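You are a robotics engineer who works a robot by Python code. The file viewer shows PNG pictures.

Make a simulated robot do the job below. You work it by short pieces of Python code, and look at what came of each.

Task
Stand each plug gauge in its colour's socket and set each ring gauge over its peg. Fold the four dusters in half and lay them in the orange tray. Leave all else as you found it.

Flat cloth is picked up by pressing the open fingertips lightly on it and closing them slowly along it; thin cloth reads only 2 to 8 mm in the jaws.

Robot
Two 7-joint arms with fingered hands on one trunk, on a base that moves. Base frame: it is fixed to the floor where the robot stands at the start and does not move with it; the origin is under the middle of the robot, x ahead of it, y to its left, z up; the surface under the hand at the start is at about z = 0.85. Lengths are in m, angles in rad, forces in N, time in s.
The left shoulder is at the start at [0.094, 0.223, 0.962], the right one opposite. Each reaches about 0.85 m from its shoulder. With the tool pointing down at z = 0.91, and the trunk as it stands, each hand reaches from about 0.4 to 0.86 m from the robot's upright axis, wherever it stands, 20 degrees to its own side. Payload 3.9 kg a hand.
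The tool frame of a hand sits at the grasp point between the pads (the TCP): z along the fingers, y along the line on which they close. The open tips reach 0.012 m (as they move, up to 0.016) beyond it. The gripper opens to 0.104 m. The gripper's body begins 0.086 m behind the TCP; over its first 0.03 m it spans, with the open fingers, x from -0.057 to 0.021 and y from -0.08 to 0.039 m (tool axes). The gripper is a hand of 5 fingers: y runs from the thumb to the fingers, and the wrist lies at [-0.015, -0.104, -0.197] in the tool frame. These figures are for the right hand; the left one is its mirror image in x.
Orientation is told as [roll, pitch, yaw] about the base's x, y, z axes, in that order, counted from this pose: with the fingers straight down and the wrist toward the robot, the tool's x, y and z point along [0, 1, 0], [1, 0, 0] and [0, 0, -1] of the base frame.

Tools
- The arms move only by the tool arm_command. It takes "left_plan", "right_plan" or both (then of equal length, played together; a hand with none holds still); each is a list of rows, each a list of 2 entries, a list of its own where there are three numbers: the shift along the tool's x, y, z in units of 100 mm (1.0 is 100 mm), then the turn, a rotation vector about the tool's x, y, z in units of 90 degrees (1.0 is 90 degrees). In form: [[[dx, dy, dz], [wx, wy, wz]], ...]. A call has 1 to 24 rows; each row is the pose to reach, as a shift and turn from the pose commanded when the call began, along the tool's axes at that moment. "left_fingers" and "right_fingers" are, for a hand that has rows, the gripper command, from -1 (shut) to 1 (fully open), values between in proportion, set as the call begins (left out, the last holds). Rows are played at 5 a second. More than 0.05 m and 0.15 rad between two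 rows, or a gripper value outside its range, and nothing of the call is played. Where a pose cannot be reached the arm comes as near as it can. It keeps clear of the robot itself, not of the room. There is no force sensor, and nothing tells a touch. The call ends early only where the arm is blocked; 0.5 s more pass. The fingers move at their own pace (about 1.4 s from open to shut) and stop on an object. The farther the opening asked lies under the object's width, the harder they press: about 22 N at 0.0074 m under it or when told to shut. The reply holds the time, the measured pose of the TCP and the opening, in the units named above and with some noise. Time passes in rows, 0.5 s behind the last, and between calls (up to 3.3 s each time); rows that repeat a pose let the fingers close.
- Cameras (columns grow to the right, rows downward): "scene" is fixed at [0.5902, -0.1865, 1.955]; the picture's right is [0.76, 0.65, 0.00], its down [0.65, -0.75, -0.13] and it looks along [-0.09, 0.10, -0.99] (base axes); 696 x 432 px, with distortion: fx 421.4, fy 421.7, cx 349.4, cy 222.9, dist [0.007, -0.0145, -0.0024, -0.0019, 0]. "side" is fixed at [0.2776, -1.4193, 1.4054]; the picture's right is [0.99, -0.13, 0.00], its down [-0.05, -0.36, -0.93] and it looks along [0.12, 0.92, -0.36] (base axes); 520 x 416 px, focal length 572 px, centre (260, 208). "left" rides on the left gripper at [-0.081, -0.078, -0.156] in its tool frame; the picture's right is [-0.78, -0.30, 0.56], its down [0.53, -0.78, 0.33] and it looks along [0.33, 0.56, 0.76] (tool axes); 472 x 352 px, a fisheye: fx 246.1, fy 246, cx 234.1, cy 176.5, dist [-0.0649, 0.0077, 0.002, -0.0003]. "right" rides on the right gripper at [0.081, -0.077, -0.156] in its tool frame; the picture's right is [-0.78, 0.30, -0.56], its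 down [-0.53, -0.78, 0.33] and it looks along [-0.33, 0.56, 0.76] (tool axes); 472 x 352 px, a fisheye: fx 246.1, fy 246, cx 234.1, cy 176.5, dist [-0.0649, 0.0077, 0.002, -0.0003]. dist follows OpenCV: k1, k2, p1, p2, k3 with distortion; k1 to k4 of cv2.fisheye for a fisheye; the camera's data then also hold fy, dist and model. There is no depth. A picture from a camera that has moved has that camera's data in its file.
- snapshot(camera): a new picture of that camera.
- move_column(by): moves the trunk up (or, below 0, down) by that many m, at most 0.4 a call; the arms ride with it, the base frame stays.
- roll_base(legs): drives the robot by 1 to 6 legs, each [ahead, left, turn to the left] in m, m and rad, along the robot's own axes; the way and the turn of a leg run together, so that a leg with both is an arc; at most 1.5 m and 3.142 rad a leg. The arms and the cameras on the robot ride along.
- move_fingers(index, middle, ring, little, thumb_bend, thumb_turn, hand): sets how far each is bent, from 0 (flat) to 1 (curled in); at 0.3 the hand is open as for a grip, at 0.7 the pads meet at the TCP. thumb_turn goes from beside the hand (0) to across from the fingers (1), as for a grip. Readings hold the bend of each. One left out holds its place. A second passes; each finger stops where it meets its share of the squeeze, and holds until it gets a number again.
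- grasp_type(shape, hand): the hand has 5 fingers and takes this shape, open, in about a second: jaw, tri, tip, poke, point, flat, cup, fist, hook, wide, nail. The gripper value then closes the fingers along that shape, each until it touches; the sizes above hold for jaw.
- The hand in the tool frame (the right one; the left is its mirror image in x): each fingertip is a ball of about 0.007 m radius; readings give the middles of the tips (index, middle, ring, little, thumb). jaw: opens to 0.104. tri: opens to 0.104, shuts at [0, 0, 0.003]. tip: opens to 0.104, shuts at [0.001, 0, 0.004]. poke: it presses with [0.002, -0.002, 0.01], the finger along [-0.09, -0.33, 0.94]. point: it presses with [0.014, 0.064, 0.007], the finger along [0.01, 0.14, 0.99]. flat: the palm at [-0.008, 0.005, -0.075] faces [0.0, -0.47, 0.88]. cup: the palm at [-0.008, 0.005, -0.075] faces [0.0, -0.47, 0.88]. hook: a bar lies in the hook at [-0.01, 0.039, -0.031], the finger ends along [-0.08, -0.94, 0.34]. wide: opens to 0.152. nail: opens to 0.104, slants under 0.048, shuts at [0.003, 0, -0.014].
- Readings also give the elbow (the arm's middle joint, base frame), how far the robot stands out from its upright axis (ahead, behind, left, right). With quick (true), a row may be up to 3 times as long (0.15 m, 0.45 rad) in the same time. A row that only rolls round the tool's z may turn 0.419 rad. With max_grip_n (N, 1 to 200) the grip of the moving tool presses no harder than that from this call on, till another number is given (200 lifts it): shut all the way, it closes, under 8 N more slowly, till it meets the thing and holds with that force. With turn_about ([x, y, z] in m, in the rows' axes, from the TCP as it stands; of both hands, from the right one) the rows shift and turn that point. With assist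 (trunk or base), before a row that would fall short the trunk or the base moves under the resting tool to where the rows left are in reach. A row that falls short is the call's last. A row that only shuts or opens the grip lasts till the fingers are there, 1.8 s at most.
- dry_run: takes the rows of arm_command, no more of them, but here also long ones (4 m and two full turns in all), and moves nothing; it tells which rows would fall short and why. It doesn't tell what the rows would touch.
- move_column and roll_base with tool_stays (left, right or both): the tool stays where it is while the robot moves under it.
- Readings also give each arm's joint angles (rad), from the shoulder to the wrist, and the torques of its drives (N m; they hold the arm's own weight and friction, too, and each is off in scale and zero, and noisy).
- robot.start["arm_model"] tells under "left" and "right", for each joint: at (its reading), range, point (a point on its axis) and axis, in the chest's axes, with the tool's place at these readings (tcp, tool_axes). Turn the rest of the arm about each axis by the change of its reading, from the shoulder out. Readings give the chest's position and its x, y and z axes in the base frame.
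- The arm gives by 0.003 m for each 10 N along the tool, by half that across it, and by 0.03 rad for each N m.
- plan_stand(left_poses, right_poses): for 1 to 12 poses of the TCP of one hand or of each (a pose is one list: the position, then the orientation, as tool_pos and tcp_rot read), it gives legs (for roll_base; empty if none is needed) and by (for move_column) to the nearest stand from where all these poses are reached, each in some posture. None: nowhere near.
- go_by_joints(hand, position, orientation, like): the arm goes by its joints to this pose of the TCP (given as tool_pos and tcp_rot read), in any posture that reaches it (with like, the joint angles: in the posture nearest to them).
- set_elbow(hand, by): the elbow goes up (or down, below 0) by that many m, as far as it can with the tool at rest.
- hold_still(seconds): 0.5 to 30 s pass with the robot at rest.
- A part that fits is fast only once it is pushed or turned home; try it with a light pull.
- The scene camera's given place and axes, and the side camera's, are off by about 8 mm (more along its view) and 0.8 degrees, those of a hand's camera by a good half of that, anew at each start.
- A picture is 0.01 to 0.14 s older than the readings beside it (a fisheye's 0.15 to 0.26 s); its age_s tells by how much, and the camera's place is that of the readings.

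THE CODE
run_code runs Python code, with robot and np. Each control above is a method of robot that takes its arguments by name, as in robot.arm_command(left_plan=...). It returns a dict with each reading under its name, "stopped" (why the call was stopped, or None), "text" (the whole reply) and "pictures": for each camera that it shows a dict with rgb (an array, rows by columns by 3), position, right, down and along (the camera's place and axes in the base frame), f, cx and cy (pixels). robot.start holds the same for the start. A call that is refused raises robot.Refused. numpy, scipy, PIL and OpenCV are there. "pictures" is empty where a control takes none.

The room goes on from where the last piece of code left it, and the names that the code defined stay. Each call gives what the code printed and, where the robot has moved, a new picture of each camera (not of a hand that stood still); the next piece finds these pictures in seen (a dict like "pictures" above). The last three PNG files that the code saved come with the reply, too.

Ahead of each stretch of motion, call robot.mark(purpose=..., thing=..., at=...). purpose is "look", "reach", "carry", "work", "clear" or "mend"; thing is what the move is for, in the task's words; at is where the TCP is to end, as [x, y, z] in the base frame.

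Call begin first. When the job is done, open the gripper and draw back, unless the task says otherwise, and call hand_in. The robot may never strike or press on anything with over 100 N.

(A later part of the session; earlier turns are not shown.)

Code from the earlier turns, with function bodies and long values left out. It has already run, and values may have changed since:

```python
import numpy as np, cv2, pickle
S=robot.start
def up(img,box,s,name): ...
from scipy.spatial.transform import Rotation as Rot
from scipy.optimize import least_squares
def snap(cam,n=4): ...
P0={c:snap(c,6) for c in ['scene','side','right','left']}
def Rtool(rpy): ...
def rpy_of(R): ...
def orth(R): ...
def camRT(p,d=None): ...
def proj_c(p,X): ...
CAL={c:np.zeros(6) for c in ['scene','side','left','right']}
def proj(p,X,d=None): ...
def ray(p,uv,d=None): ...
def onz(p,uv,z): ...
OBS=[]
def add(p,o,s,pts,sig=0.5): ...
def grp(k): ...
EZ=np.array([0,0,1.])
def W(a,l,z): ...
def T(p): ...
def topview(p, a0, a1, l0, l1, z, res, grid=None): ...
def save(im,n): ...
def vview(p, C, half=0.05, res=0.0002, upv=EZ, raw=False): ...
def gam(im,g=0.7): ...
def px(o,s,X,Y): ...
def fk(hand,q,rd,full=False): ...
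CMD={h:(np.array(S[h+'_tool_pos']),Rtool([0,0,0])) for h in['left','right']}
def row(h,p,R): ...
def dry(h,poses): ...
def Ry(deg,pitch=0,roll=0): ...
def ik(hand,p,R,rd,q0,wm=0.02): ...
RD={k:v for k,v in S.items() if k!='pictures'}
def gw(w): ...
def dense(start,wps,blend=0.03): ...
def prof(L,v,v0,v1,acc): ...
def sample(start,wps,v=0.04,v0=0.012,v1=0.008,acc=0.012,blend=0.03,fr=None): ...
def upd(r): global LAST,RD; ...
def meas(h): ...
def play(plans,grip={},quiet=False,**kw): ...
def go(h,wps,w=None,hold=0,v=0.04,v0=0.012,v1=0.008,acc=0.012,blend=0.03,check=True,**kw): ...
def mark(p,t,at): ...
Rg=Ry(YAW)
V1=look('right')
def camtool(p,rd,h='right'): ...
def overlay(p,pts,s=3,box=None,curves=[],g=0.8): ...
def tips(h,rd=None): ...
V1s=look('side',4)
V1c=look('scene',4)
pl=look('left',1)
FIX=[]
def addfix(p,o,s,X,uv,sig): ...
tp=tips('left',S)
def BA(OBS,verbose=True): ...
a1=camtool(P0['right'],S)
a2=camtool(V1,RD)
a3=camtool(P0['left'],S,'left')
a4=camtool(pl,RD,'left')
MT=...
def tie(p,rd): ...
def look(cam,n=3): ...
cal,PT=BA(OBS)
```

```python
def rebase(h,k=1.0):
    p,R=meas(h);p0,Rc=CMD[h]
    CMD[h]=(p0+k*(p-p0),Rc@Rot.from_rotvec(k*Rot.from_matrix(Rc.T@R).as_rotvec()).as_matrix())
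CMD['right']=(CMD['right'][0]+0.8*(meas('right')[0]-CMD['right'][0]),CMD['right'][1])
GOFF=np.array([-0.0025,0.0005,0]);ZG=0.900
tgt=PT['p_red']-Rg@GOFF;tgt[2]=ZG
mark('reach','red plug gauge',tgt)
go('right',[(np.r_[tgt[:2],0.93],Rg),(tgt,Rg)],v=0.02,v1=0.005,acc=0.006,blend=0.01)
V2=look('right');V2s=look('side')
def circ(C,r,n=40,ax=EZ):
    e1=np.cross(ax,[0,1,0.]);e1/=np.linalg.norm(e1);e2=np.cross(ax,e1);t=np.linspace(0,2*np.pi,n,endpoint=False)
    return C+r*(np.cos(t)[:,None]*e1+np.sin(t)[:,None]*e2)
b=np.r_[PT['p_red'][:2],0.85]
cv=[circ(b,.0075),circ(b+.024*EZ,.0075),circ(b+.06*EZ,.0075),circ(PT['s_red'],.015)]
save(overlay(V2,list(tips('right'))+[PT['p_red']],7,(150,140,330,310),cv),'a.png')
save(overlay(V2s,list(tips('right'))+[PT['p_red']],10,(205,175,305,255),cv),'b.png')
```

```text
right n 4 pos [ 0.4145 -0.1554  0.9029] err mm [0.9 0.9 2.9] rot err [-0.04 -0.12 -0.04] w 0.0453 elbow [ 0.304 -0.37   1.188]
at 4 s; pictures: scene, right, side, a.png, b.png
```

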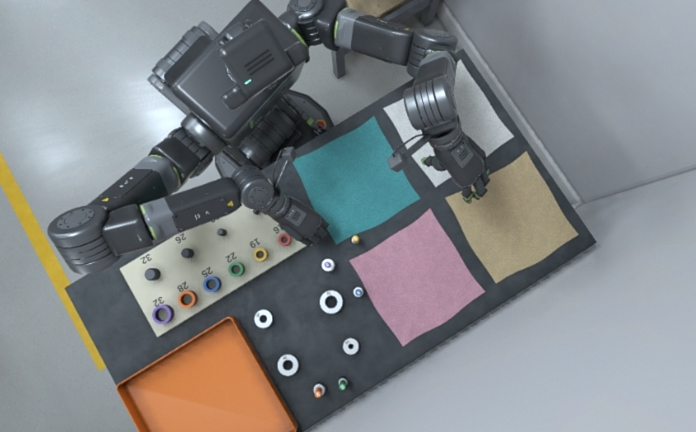

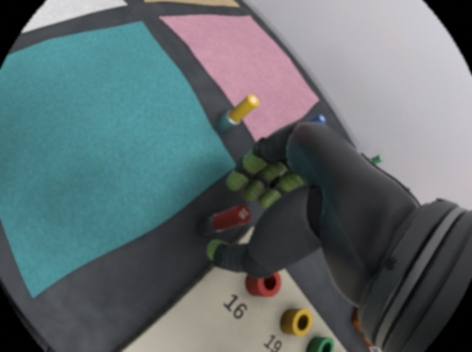

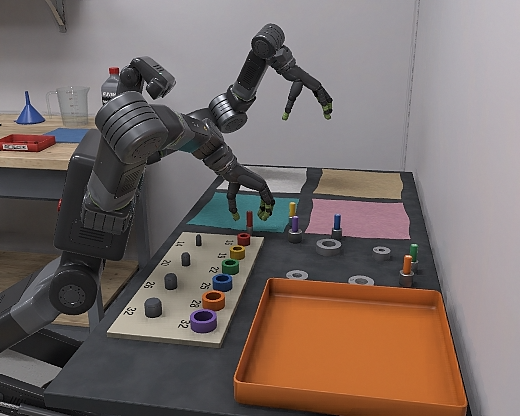

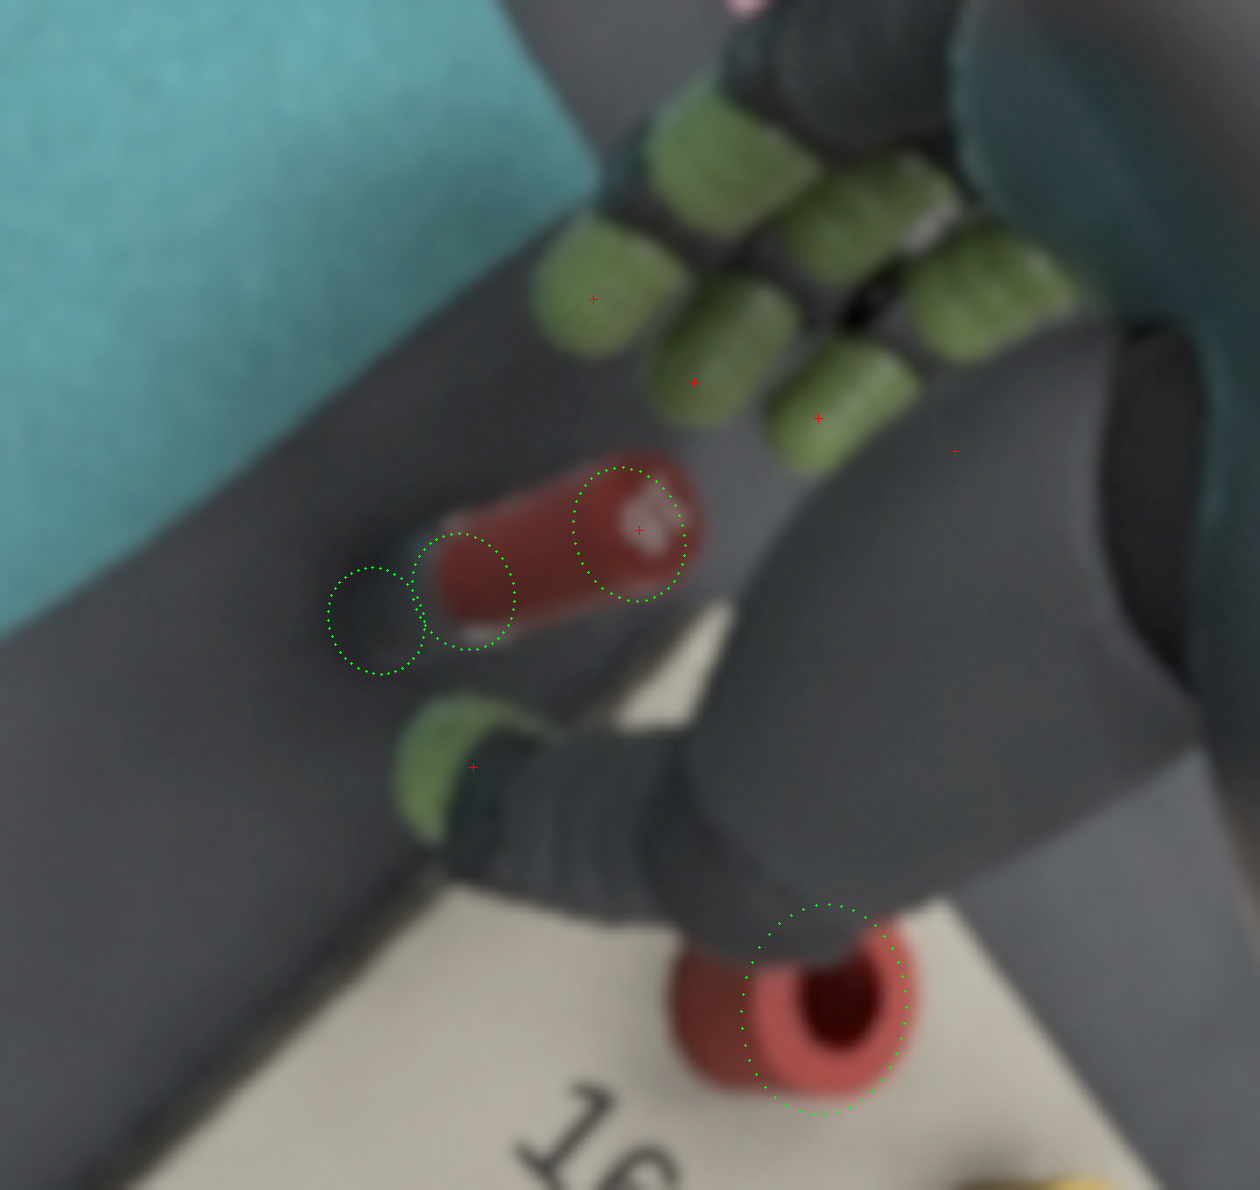

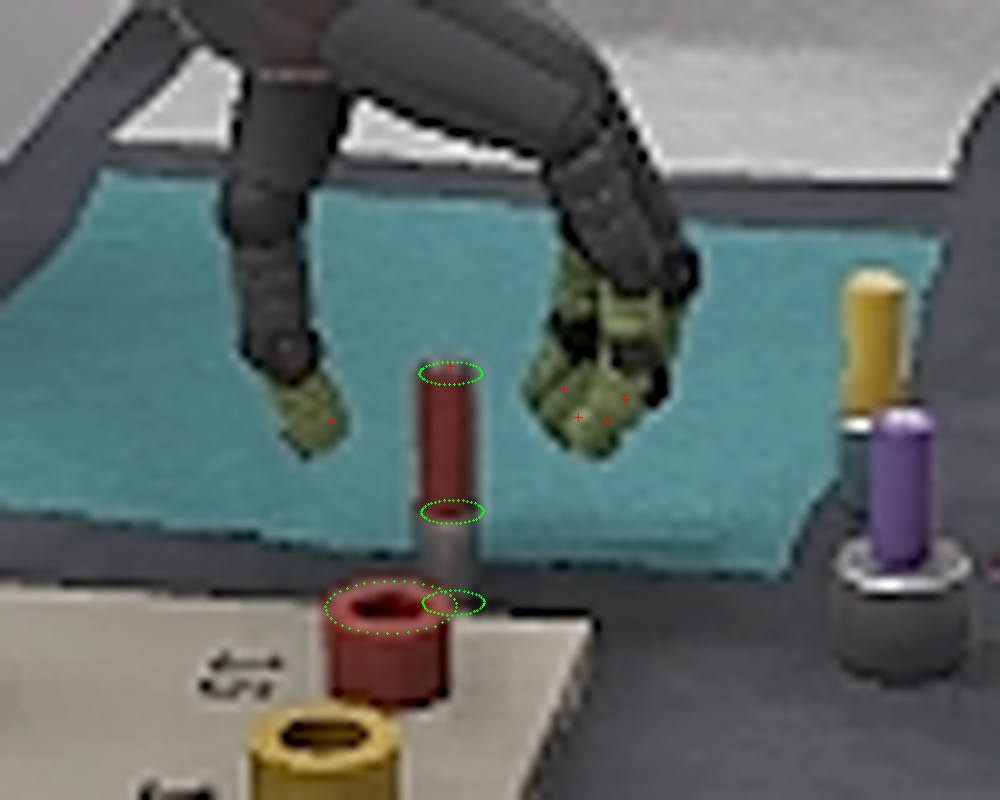

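```python
print(V2['raw'][0]-V2['position'],V1['raw'][0]-V1['position'],P0['right']['raw'][0]-P0['right']['position'])
r=robot.dry_run(right_plan=[[[0,0,0],[0,0,0]]]);print(r.keys());print(r['text'])
print(tips('right'),CMD['right'][0],fk('right',RD['right_joint angles'],RD)[0])
r=robot.snapshot(camera='right');print(r.keys(),r['pictures']['right']['age_s'])
```

```text
[ 0.     -0.0005 -0.0007] [ 0.0003 -0.0005  0.0012] [-0.0013  0.0013  0.0002]
dict_keys(['stopped', 'text', 'every row is in reach', 'right fingertips at the last pose, as now bent (base frame)', 'pictures'])
every row is in reach
right fingertips at the last pose, as now bent (base frame): [[0.443, -0.145, 0.898], [0.444, -0.162, 0.898], [0.448, -0.178, 0.902], [0.452, -0.193, 0.914], [0.384, -0.16, 0.899]]
[[ 0.4436 -0.1455  0.8992]
 [ 0.4448 -0.1627  0.8986]
 [ 0.4496 -0.1783  0.9036]
 [ 0.4519 -0.1927  0.9143]
 [ 0.3854 -0.1598  0.8996]] [ 0.4136 -0.1563  0.9   ] [ 0.4124 -0.1535  0.9035]
dict_keys(['stopped', 'text', 'taken', 'pictures']) 0.183
at 4 s; pictures: scene, side
```

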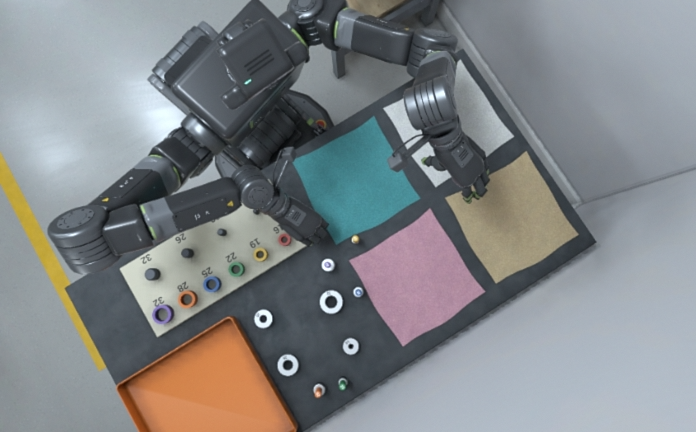

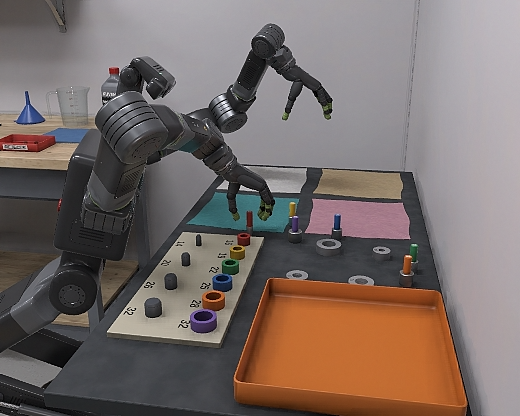

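```python
from scipy.ndimage import map_coordinates, gaussian_filter
def truecmd(h):
    # commanded pose from the dry run's fingertip print-out (dithered to beat the rounding)
    key=h+' fingertips at the last pose, as now bent (base frame)';acc=[]
    for i in range(6):
        d=np.array([(i-2.5)/6,((i*5)%6-2.5)/6,(((i*1)+3)%6-2.5)/6])*0.001
        r=robot.dry_run(**{h+'_plan':[[list(d*10),[0,0,0]]]});acc.append(np.array(r[key]))
    X=np.mean(acc,0);F=np.array(RD[h+'_fingertips'])
    return (X-F@CMD[h][1].T).mean(0)
print(truecmd('right'),CMD['right'][0])
def sil(p,A,B,r,n=12,d=None):
    # two silhouette lines of a cylinder
    t=camRT(p,CAL[p['name']] if d is None else d)[1];ax=(B-A)/np.linalg.norm(B-A);v=t-A;v=v-(v@ax)*ax;D=np.linalg.norm(v);v/=D;w=np.cross(ax,v)
    c=r/D;s=np.sqrt(1-c*c);u=np.linspace(0,1,n)[:,None]
    return [A+u*(B-A)+r*(c*v+sg*s*w) for sg in(1,-1)]
def arc(p,C,r,a0,a1,n=20,ax=EZ,d=None):
    # angles in degrees from the direction toward the camera
    t=camRT(p,CAL[p['name']] if d is None else d)[1];v=t-C;v=v-(v@ax)*ax;v/=np.linalg.norm(v);w=np.cross(ax,v);a=np.radians(np.linspace(a0,a1,n))[:,None]
    return C+r*(np.cos(a)*v+np.sin(a)*w)
def feat(p,mode):
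    key='F_'+mode
    if key not in p:
        im=p['fl']
        if mode=='rgb': F=im
        elif mode=='chroma': F=np.dstack([im[...,0]-im[...,1],im[...,2]-im[...,1],im[...,0]-im[...,2]])
        p[key]=gaussian_filter(F,(0.5,0.5,0))
    return p[key]
def edges(p,uv,rng,mode='rgb',thr=3):
    tg=np.gradient(uv,axis=0);nr=np.c_[-tg[:,1],tg[:,0]];nr/=np.linalg.norm(nr,axis=1)[:,None]+1e-12
    s=np.arange(-rng-1,rng+1.01,0.25);Q=uv[:,None]+s[None,:,None]*nr[:,None];F=feat(p,mode)
    pr=np.stack([map_coordinates(F[...,c],[Q[...,1],Q[...,0]],order=1,mode='nearest') for c in range(3)],-1)
    g=np.linalg.norm(pr[:,6:]-pr[:,:-6],axis=-1)/1.5;sm=s[3:-3]
    i=(g*np.exp(-.5*(sm/(1.2*rng))**2)).argmax(1);off=np.zeros(len(uv));ok=np.zeros(len(uv),bool)
    for k in range(len(uv)):
        j=i[k]
        while 0<j<len(sm)-1 and max(g[k,j-1],g[k,j+1])>g[k,j]: j+=1 if g[k,j+1]>g[k,j-1] else -1
        if j<2 or j>len(sm)-3 or g[k,j]<thr: continue
        c=np.polyfit(sm[j-2:j+3],g[k,j-2:j+3],2)
        if c[0]<0: off[k]=np.clip(-c[1]/2/c[0],sm[j]-.3,sm[j]+.3);ok[k]=True
    H,Wd=F.shape[:2];ok&=(uv[:,0]>3)&(uv[:,0]<Wd-4)&(uv[:,1]>3)&(uv[:,1]<H-4)
    return uv+off[:,None]*nr,nr,ok
def efit(model,x0,sig,rngs=(4,3,2,2),fs=0.4):
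    # model(x) -> list of (picture, uv curve, mode)
    x=np.array(x0,float);x0=x.copy();sig=np.array(sig,float)
    for rg in rngs:
        E=[]
        for p,uv,mode in model(x):
            e,nr,ok=edges(p,uv,rg,mode)
            if 'occ' in p:
                ii=np.clip(np.round(uv).astype(int),0,[p['occ'].shape[1]-1,p['occ'].shape[0]-1]);ok&=~p['occ'][ii[:,1],ii[:,0]]
            E.append((e,nr,ok))
        def res(y):
            r=np.concatenate([(((m[1]-e)*nr).sum(1))[ok] for m,(e,nr,ok) in zip(model(y),E)])
            r=np.sign(r)*np.sqrt(np.log1p((r/fs)**2))
            return np.r_[r,(y-x0)/sig]
        s=least_squares(res,x,x_scale=sig,diff_step=None);x=s.x
    r=np.concatenate([(((m[1]-e)*nr).sum(1))[ok] for m,(e,nr,ok) in zip(model(x),E)])
    sd=np.sqrt(np.diag(np.linalg.inv(s.jac.T@s.jac)))
    return x,sd,(len(r),round(float(np.median(np.abs(r))),2)),[(m[0],m[1],e[ok]) for m,(e,nr,ok) in zip(model(x),E)]
def showfit(p,dbg,s=7,pad=25,g=0.7,size=None):
    U=np.vstack([d[1] for d in dbg if d[0] is p]);x0,y0=np.maximum(U.min(0).astype(int)-pad,0);x1,y1=U.max(0).astype(int)+pad
    cr=p['rgb'][y0:y1,x0:x1]
    if size: s=size/max(cr.shape[:2])
    im=gam(cv2.resize(cr,None,fx=s,fy=s,interpolation=cv2.INTER_CUBIC),g).copy()
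    for q,uv,e in dbg:
        if q is not p: continue
        for a in (uv-[x0,y0]+.5)*s-.5: cv2.circle(im,(int(round(a[0])),int(round(a[1]))),1,(0,255,0),-1)
        for a in (e-[x0,y0]+.5)*s-.5: cv2.circle(im,(int(round(a[0])),int(round(a[1]))),1,(255,0,255),-1)
    return im
def cat(ims):
    h=max(i.shape[0] for i in ims);return np.hstack([np.pad(i,((0,h-i.shape[0]),(0,4),(0,0))) for i in ims])
def handle_curves(p,B,ax,rh=0.007,H=0.062,rf=0.003):
    c=sil(p,B+.028*ax,B+(H-rf-.001)*ax,rh)
    t=camRT(p,CAL[p['name']])[1];C=B+(H-rf)*ax;v=t-C;v/=np.linalg.norm(v)
    a=arc(p,C,rh-rf,95,265,14,ax);rad=(a-C)/(rh-rf);k=-(rad@v)/(ax@v);nn=rad+k[:,None]*ax;nn/=np.linalg.norm(nn,axis=1)[:,None]
    return c+[a+rf*nn,arc(p,B+.024*ax,rh,-70,70,10,ax)]
def m(x): return [(V2,proj(V2,c),'chroma') for c in handle_curves(V2,np.r_[x[:2],0.85+x[2]],EZ,x[3],x[4])]
x,sd,q,dbg=efit(m,[*PT['p_red'][:2],0,0.007,0.062],[.003,.003,.0005,.001,.002]);print(x,sd,q)
pp,Rt=V2['tcp'];print('in tool',Rt.T@(np.r_[x[:2],0.9]-pp))
save(showfit(V2,dbg,10),'a.png')
```

```text
[ 0.4138 -0.1554  0.9023] [ 0.4136 -0.1563  0.9   ]
[ 0.4182 -0.1605  0.0001  0.0076  0.0612] [0.0003 0.0002 0.0005 0.0001 0.0004] (48, 0.12)
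in tool [-0.0055  0.003   0.0029]
at 4 s; pictures: scene, side, a.png
```

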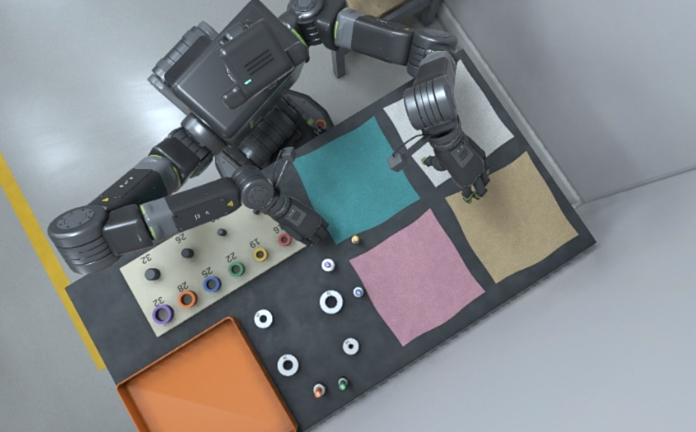

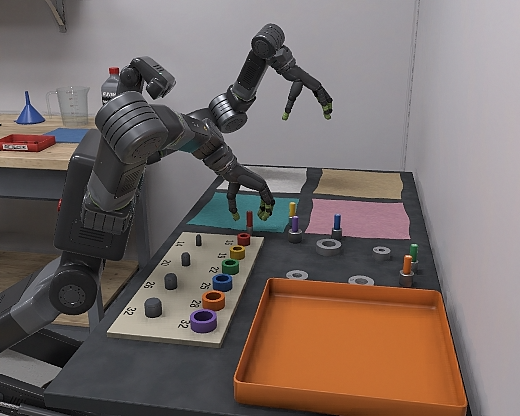

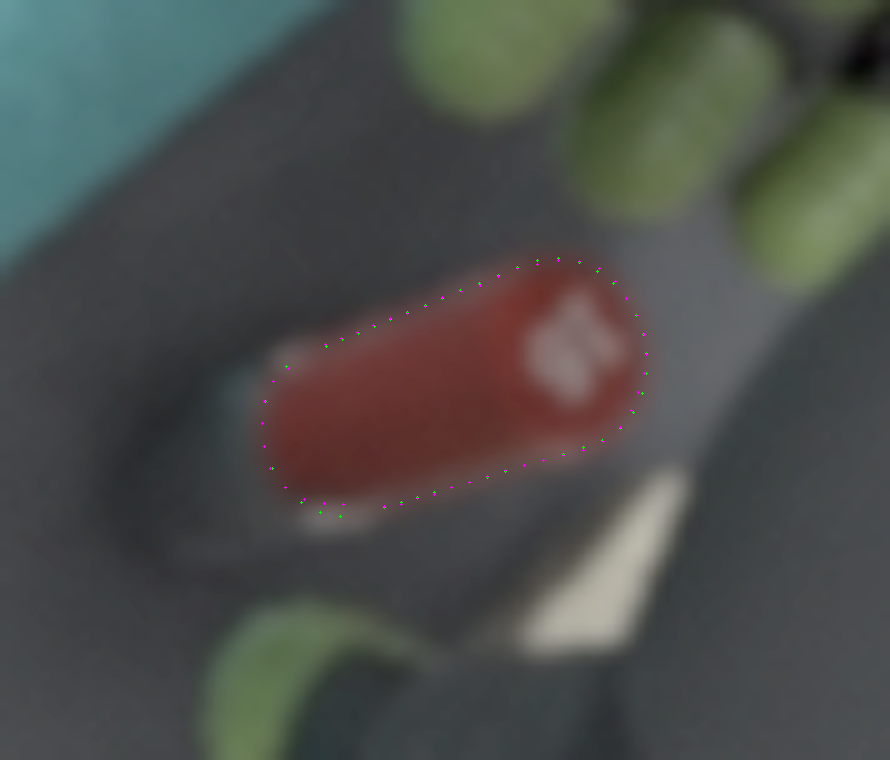

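```python
save(overlay(V2,list(PT.values())),'a.png')
```

```text
at 4 s; pictures: a.png
```

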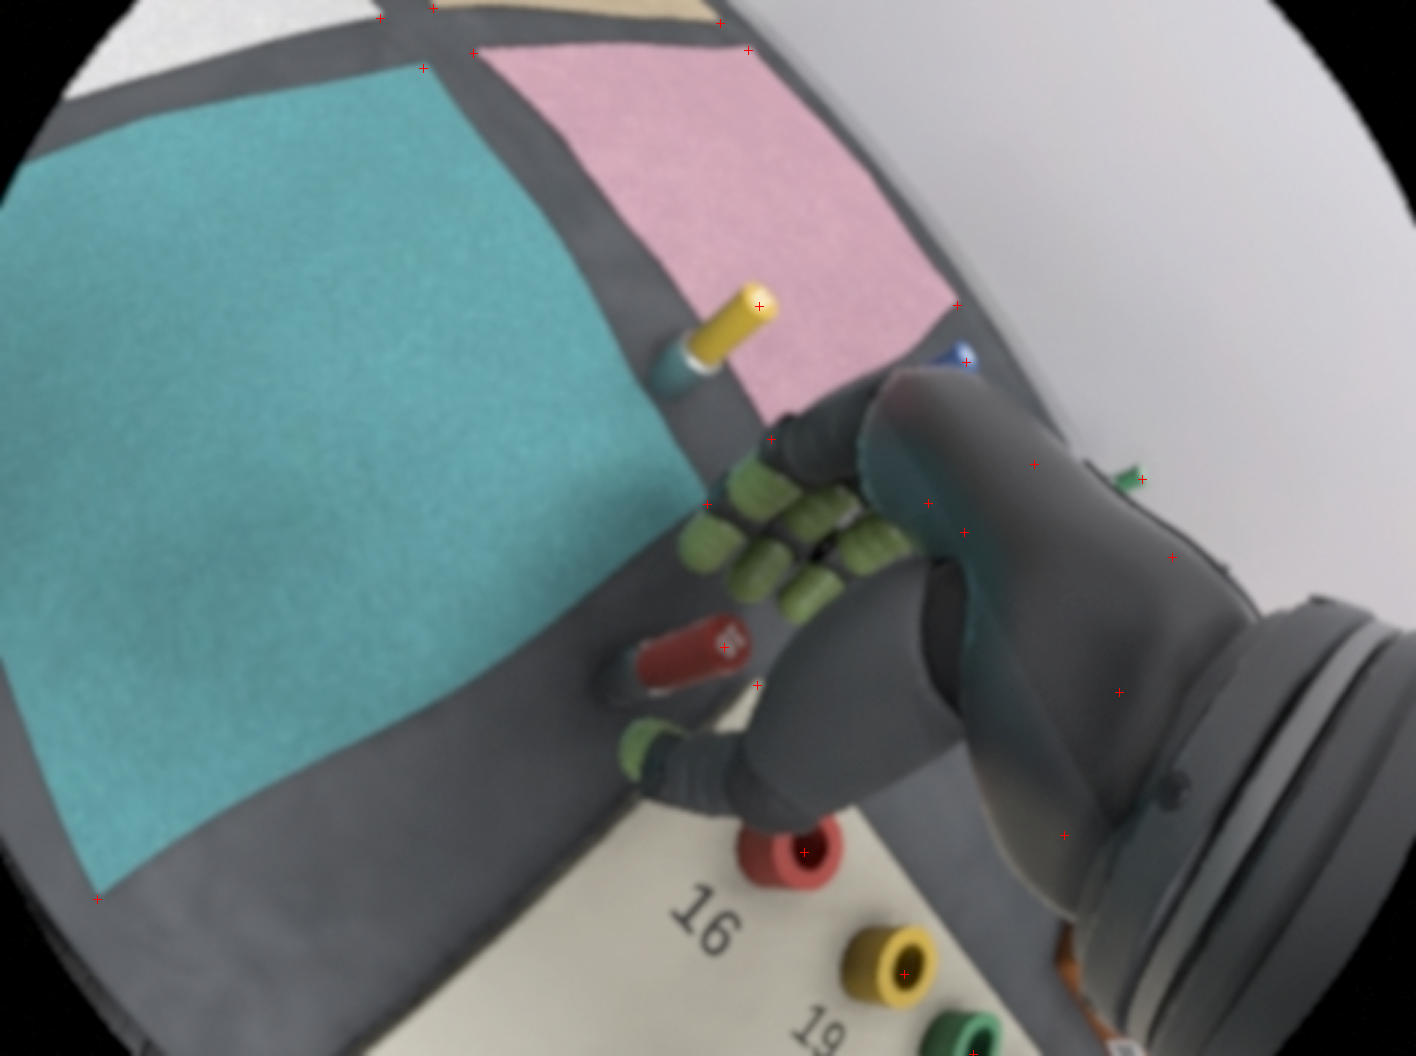

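```python
def rawd(p):
    R,t=camRT(p);Rr=orth(np.array(p['raw'][1:]).T);return (p['raw'][0]-t)*1000,Rot.from_matrix(Rr@R.T).as_rotvec()*1000
for p in (P0['right'],V1,V2): print(rawd(p))
add(V2,(0,0),3,dict(c_teal_nr=(98,895),c_teal_fr=(710,498),c_teal_fl=(426,62),c_white_fr=(382,14),c_pink_nl=(476,48),c_pink_fl=(751,46),c_pink_fr=(961,299),p_red=(731,641),p_yellow=(761,301),s_red=(809,849),s_yellow=(908,967)),0.6)
def posed(p,x):
    # x: shift of the TCP and turn about the TCP (base axes)
    q={k:v for k,v in p.items()};pp,Rt=p['tcp'];Rd=Rot.from_rotvec(x[3:6]).as_matrix()
    q['position']=pp+x[:3]+Rd@(p['position']-pp)
    for k in('right','down','along'):q[k]=Rd@p[k]
    q['tcp']=(pp+x[:3],Rd@Rt);return q
for p in (V1,V2):
    os_=[o for o in OBS if o[0] is p]
    for sr in (1e-5,0.005):
        f=lambda x:np.r_[((proj(posed(p,x),np.array([PT[o[1]] for o in os_]))-np.array([o[2] for o in os_]))/.4).ravel(),x[:3]/.003,x[3:]/sr]
        s=least_squares(f,np.zeros(6),x_scale=.001);print(sr,s.x*1000,np.sqrt((s.fun[:-6]**2).mean())*.4)
```

```text
(array([-1.2932,  1.3234,  0.2463]), array([ 0.5558, -0.0306,  1.753 ]))
(array([ 0.3104, -0.4615,  1.2354]), array([-0.5474, -0.048 , -1.7552]))
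(array([ 0.0104, -0.4615, -0.6646]), array([-2.6214,  1.2105, -1.6293]))
1e-05 [ 0.0572  0.0115  0.3512  0.0001 -0.     -0.0002] 0.2296977629465837
0.005 [ 0.0739 -0.0838  0.334   1.2848  0.4082 -0.813 ] 0.19972439984017662
1e-05 [-1.5152 -0.4962 -2.1452 -0.0001  0.0002 -0.0002] 0.5047642288291366
0.005 [-1.4899 -0.2751 -1.6712 -0.499   4.5822 -2.3079] 0.37709639596543126
at 4 s; pictures: none, as the robot has not moved
```

```python
V2b=look('right');print(rawd(V2b))
def m(x): return [(V2b,proj(V2b,c),'chroma') for c in handle_curves(V2b,np.r_[x[:2],0.85+x[2]],EZ,x[3],x[4])]
x,sd,q,dbg=efit(m,[*PT['p_red'][:2],0,0.007,0.062],[.003,.003,.0005,.001,.002]);print(x,sd,q)
d=np.abs(V2b['fl']-V2['fl']).mean(2);print(d.mean(),d.max())
print(cv2.phaseCorrelate(V2['fl'][10:170,30:250,0].astype(np.float64),V2b['fl'][10:170,30:250,0].astype(np.float64)))
```

```text
(array([ 0.0104, -0.4615, -0.6646]), array([-2.6214,  1.2105, -1.6293]))
[ 0.4182 -0.1605  0.0001  0.0076  0.0613] [0.0003 0.0002 0.0005 0.0001 0.0004] (48, 0.11)
4.7335143 11.11111
((0.49103787496211737, 0.012110923922634242), 1.011390717995927)
at 4 s; pictures: none, as the robot has not moved
```

```python
p,R=CMD['right'];p2=p+R@np.array([-0.001,0.0005,0])
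play({'right':[(p2,R)]},{'right':0.0},max_grip_n=15)
print(RD['right_fingertips'],RD['right_bend'],RD['clock'])
V3=look('right');V3s=look('side')
cv=[circ(b,.0075),circ(b+.024*EZ,.0075),circ(b+.06*EZ,.0075)]
save(overlay(V3,list(tips('right')),8,(170,150,310,290),cv,0.65),'a.png')
save(overlay(V3s,list(tips('right')),10,(205,175,305,255),cv),'b.png')
```

```text
right n 1 pos [ 0.4138 -0.1567  0.9018] err mm [-0.5  0.6  1.8] rot err [-0.04 -0.12 -0.04] w 0.0323 elbow [ 0.304 -0.367  1.189]
[[0.0054, 0.0222, 0.0036], [-0.0108, 0.022, 0.0034], [-0.0276, 0.0231, -0.0006], [-0.0415, 0.0241, -0.0121], [0.0002, -0.0244, 0.003]] [0.59, 0.59, 0.59, 0.59, 0.57, 1.0] 5.0
at 6 s; pictures: scene, right, side, a.png, b.png
```

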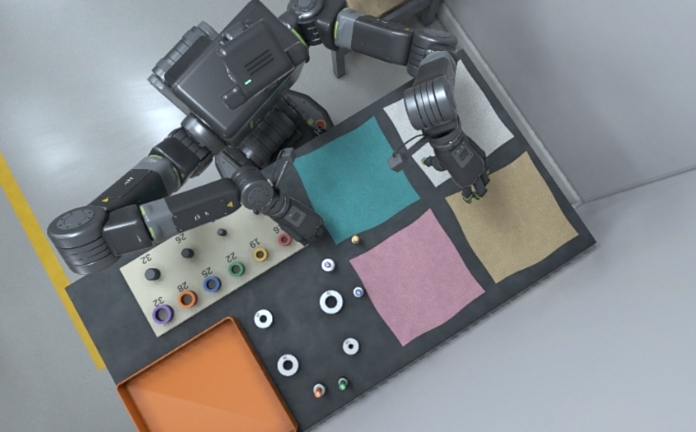

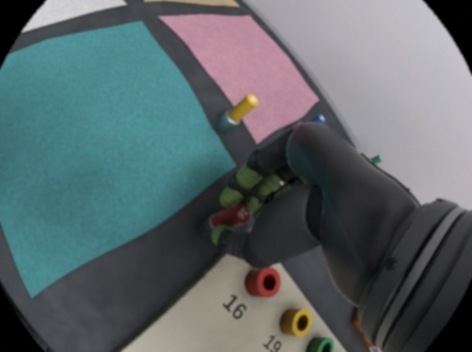

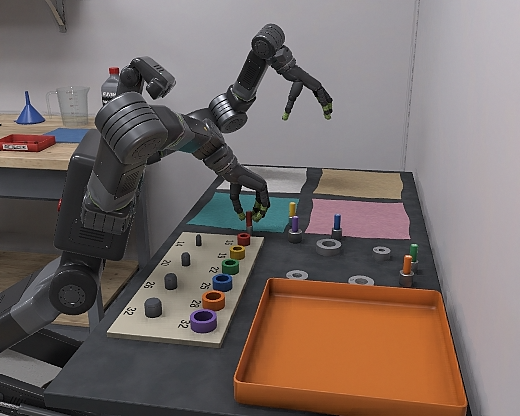

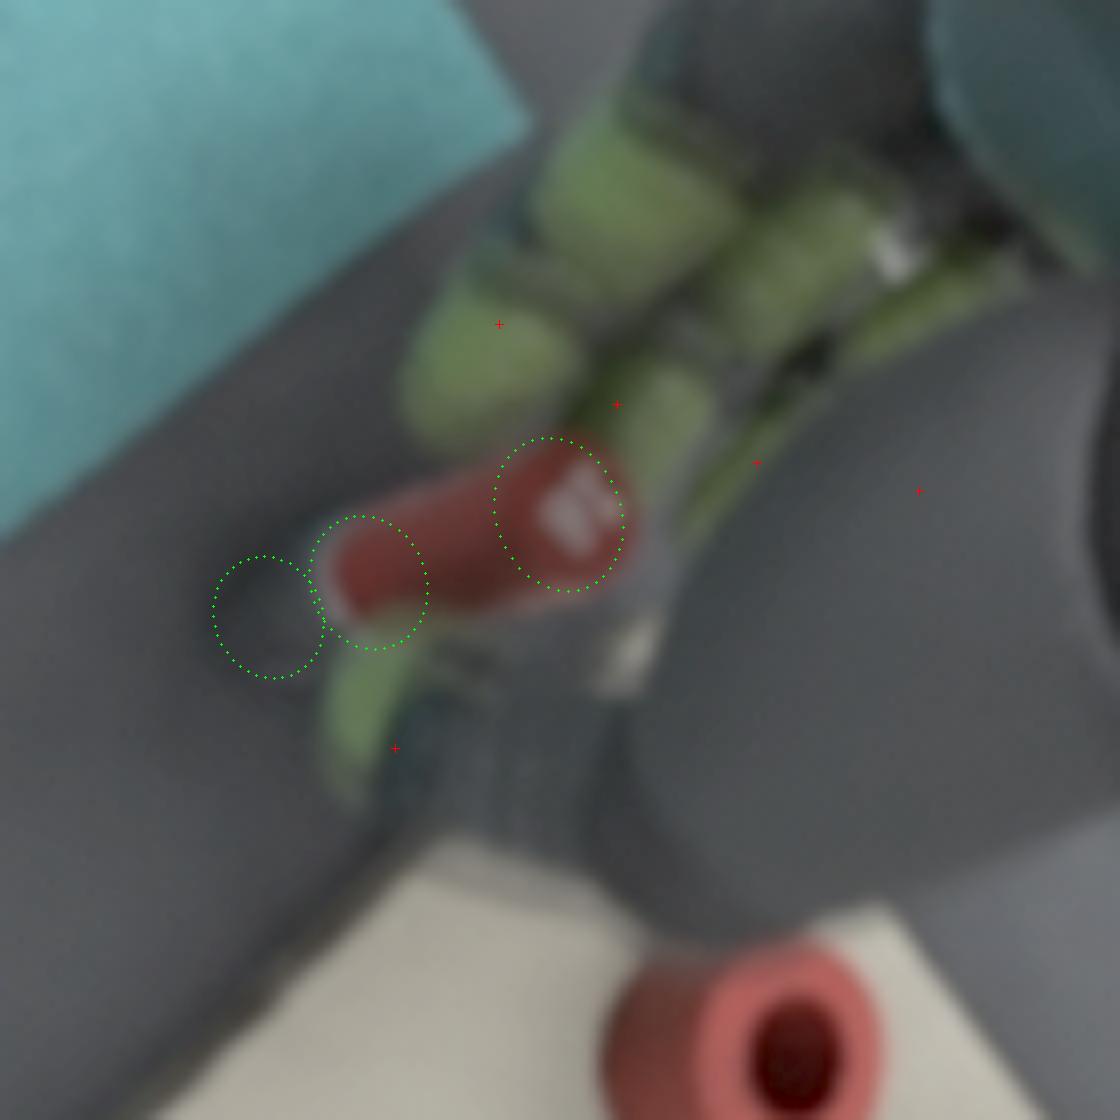

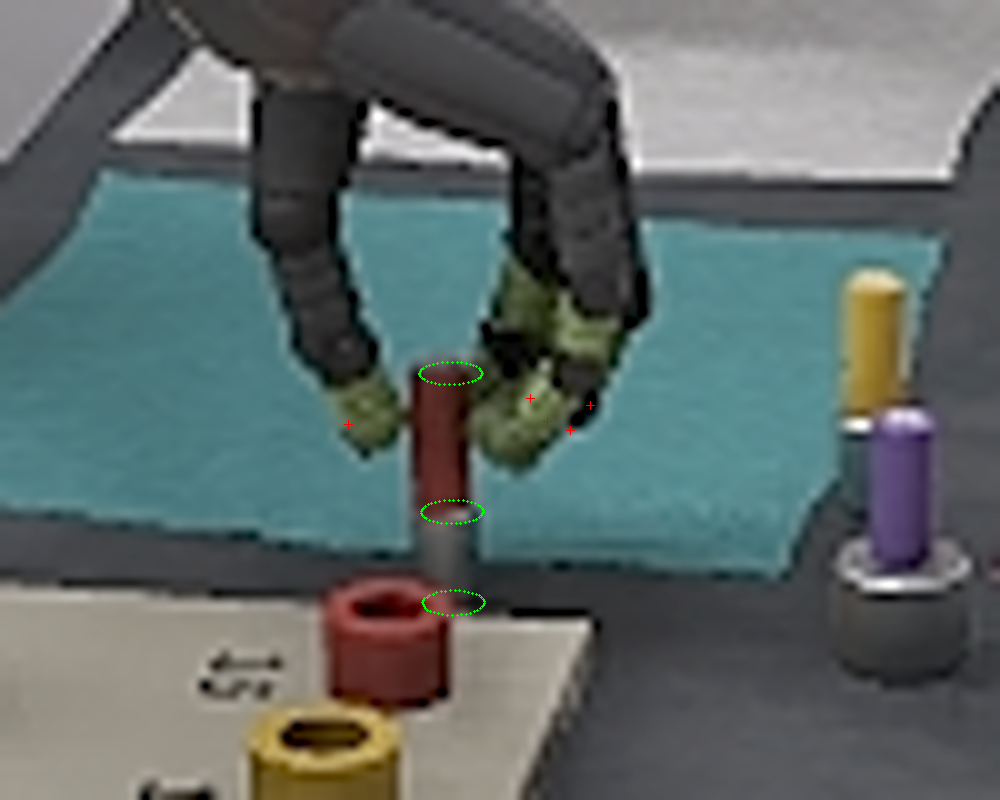

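```python
V3=look('right');V3s=look('side')
save(overlay(V3,[],8,(170,150,310,290),cv,0.65),'a.png')
save(overlay(V3s,[],10,(205,175,305,255),cv),'b.png')
```

```text
at 6 s; pictures: a.png, b.png
```

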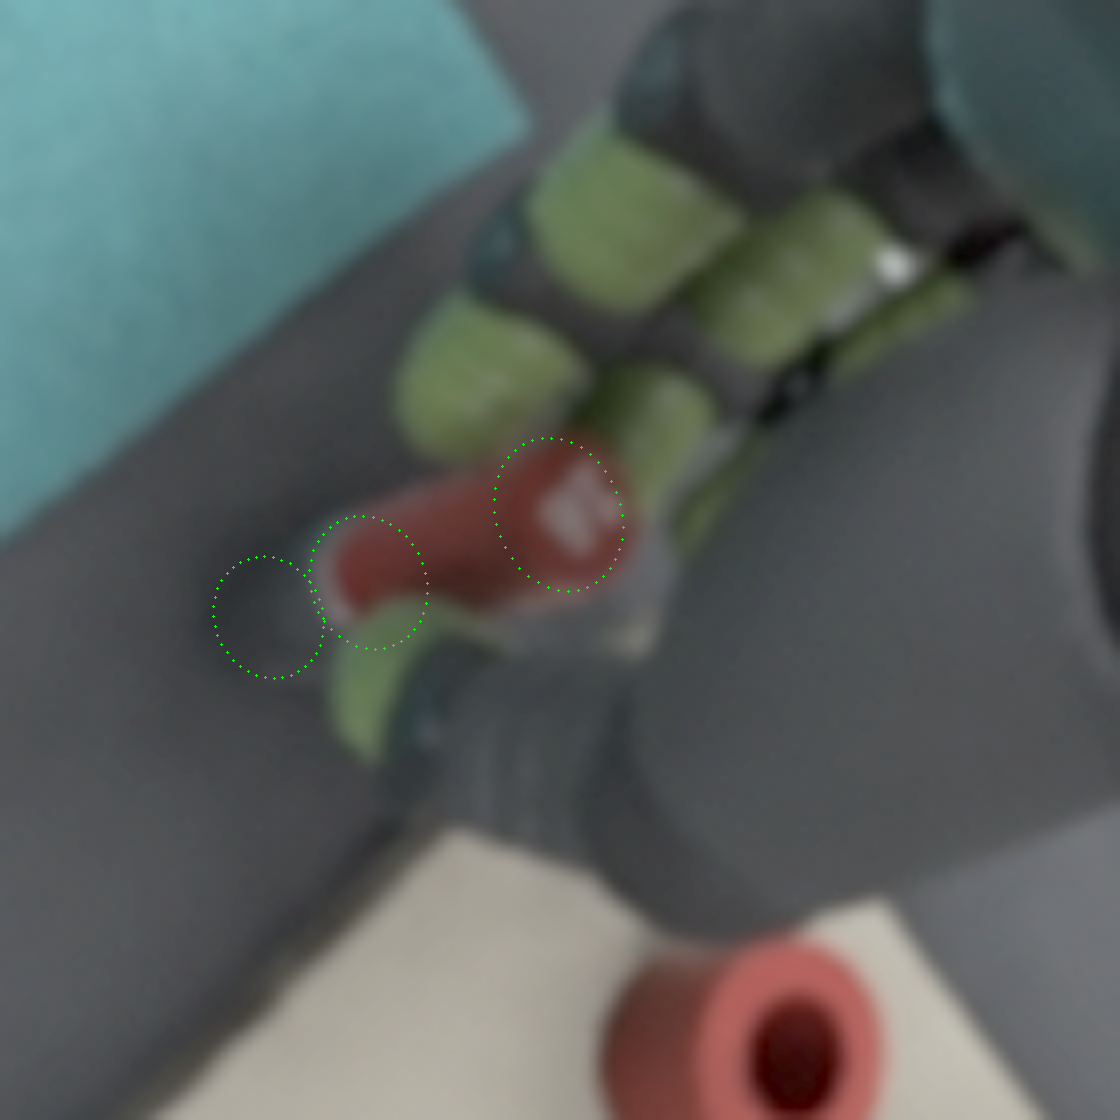

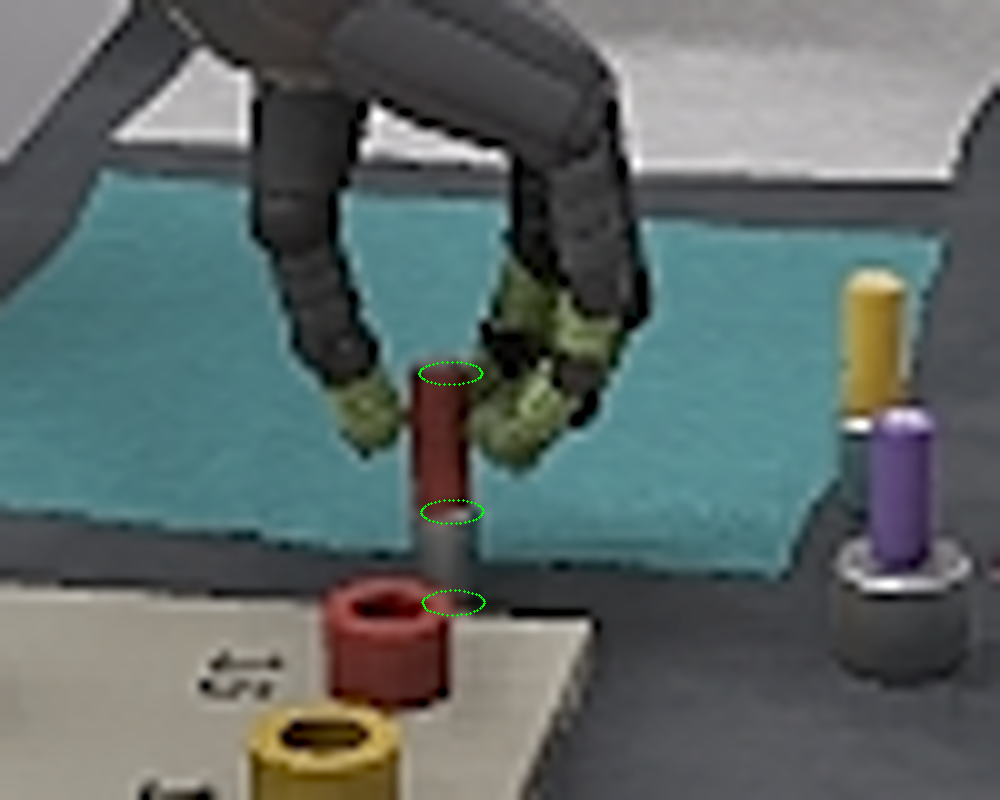

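```python
p,R=CMD['right'];tgt=p+np.r_[(PT['s_red']-PT['p_red'])[:2],0.032+0.005]
mark('carry','red plug gauge to the red socket',tgt-0.027*EZ)
go('right',[(p+0.048*EZ,R),(tgt+0.012*EZ,R),(tgt,R)],v=0.025,v0=0.008,v1=0.004,acc=0.007,blend=0.02)
print(RD['right_fingertips'],RD['right_bend'],RD['clock'])
V4=look('right');V4s=look('side')
b=np.r_[PT['s_red'][:2],0.887]
cv=[circ(b,.0075),circ(b+.024*EZ,.0075),circ(b+.06*EZ,.0075),circ(PT['s_red'],.015),circ(PT['s_red'],.008)]
save(overlay(V4,[],8,(160,150,300,290),cv,0.65),'a.png')
save(overlay(V4s,[],10,(195,175,295,265),cv),'b.png')
```

```text
right n 8 pos [ 0.3922 -0.2305  0.9388] err mm [ 0.2 -0.6  1.8] rot err [ 0.02 -0.11 -0.04] w 0.0052 elbow [ 0.27  -0.45   1.116]
[[0.006, 0.0071, 0.0038], [-0.0117, 0.0089, 0.0043], [-0.0269, 0.0026, 0.0008], [-0.0424, 0.0048, -0.0125], [-0.0003, -0.0132, 0.0021]] [0.7, 0.68, 0.71, 0.71, 0.65, 1.0] 7.9
at 8 s; pictures: scene, right, side, a.png, b.png
```

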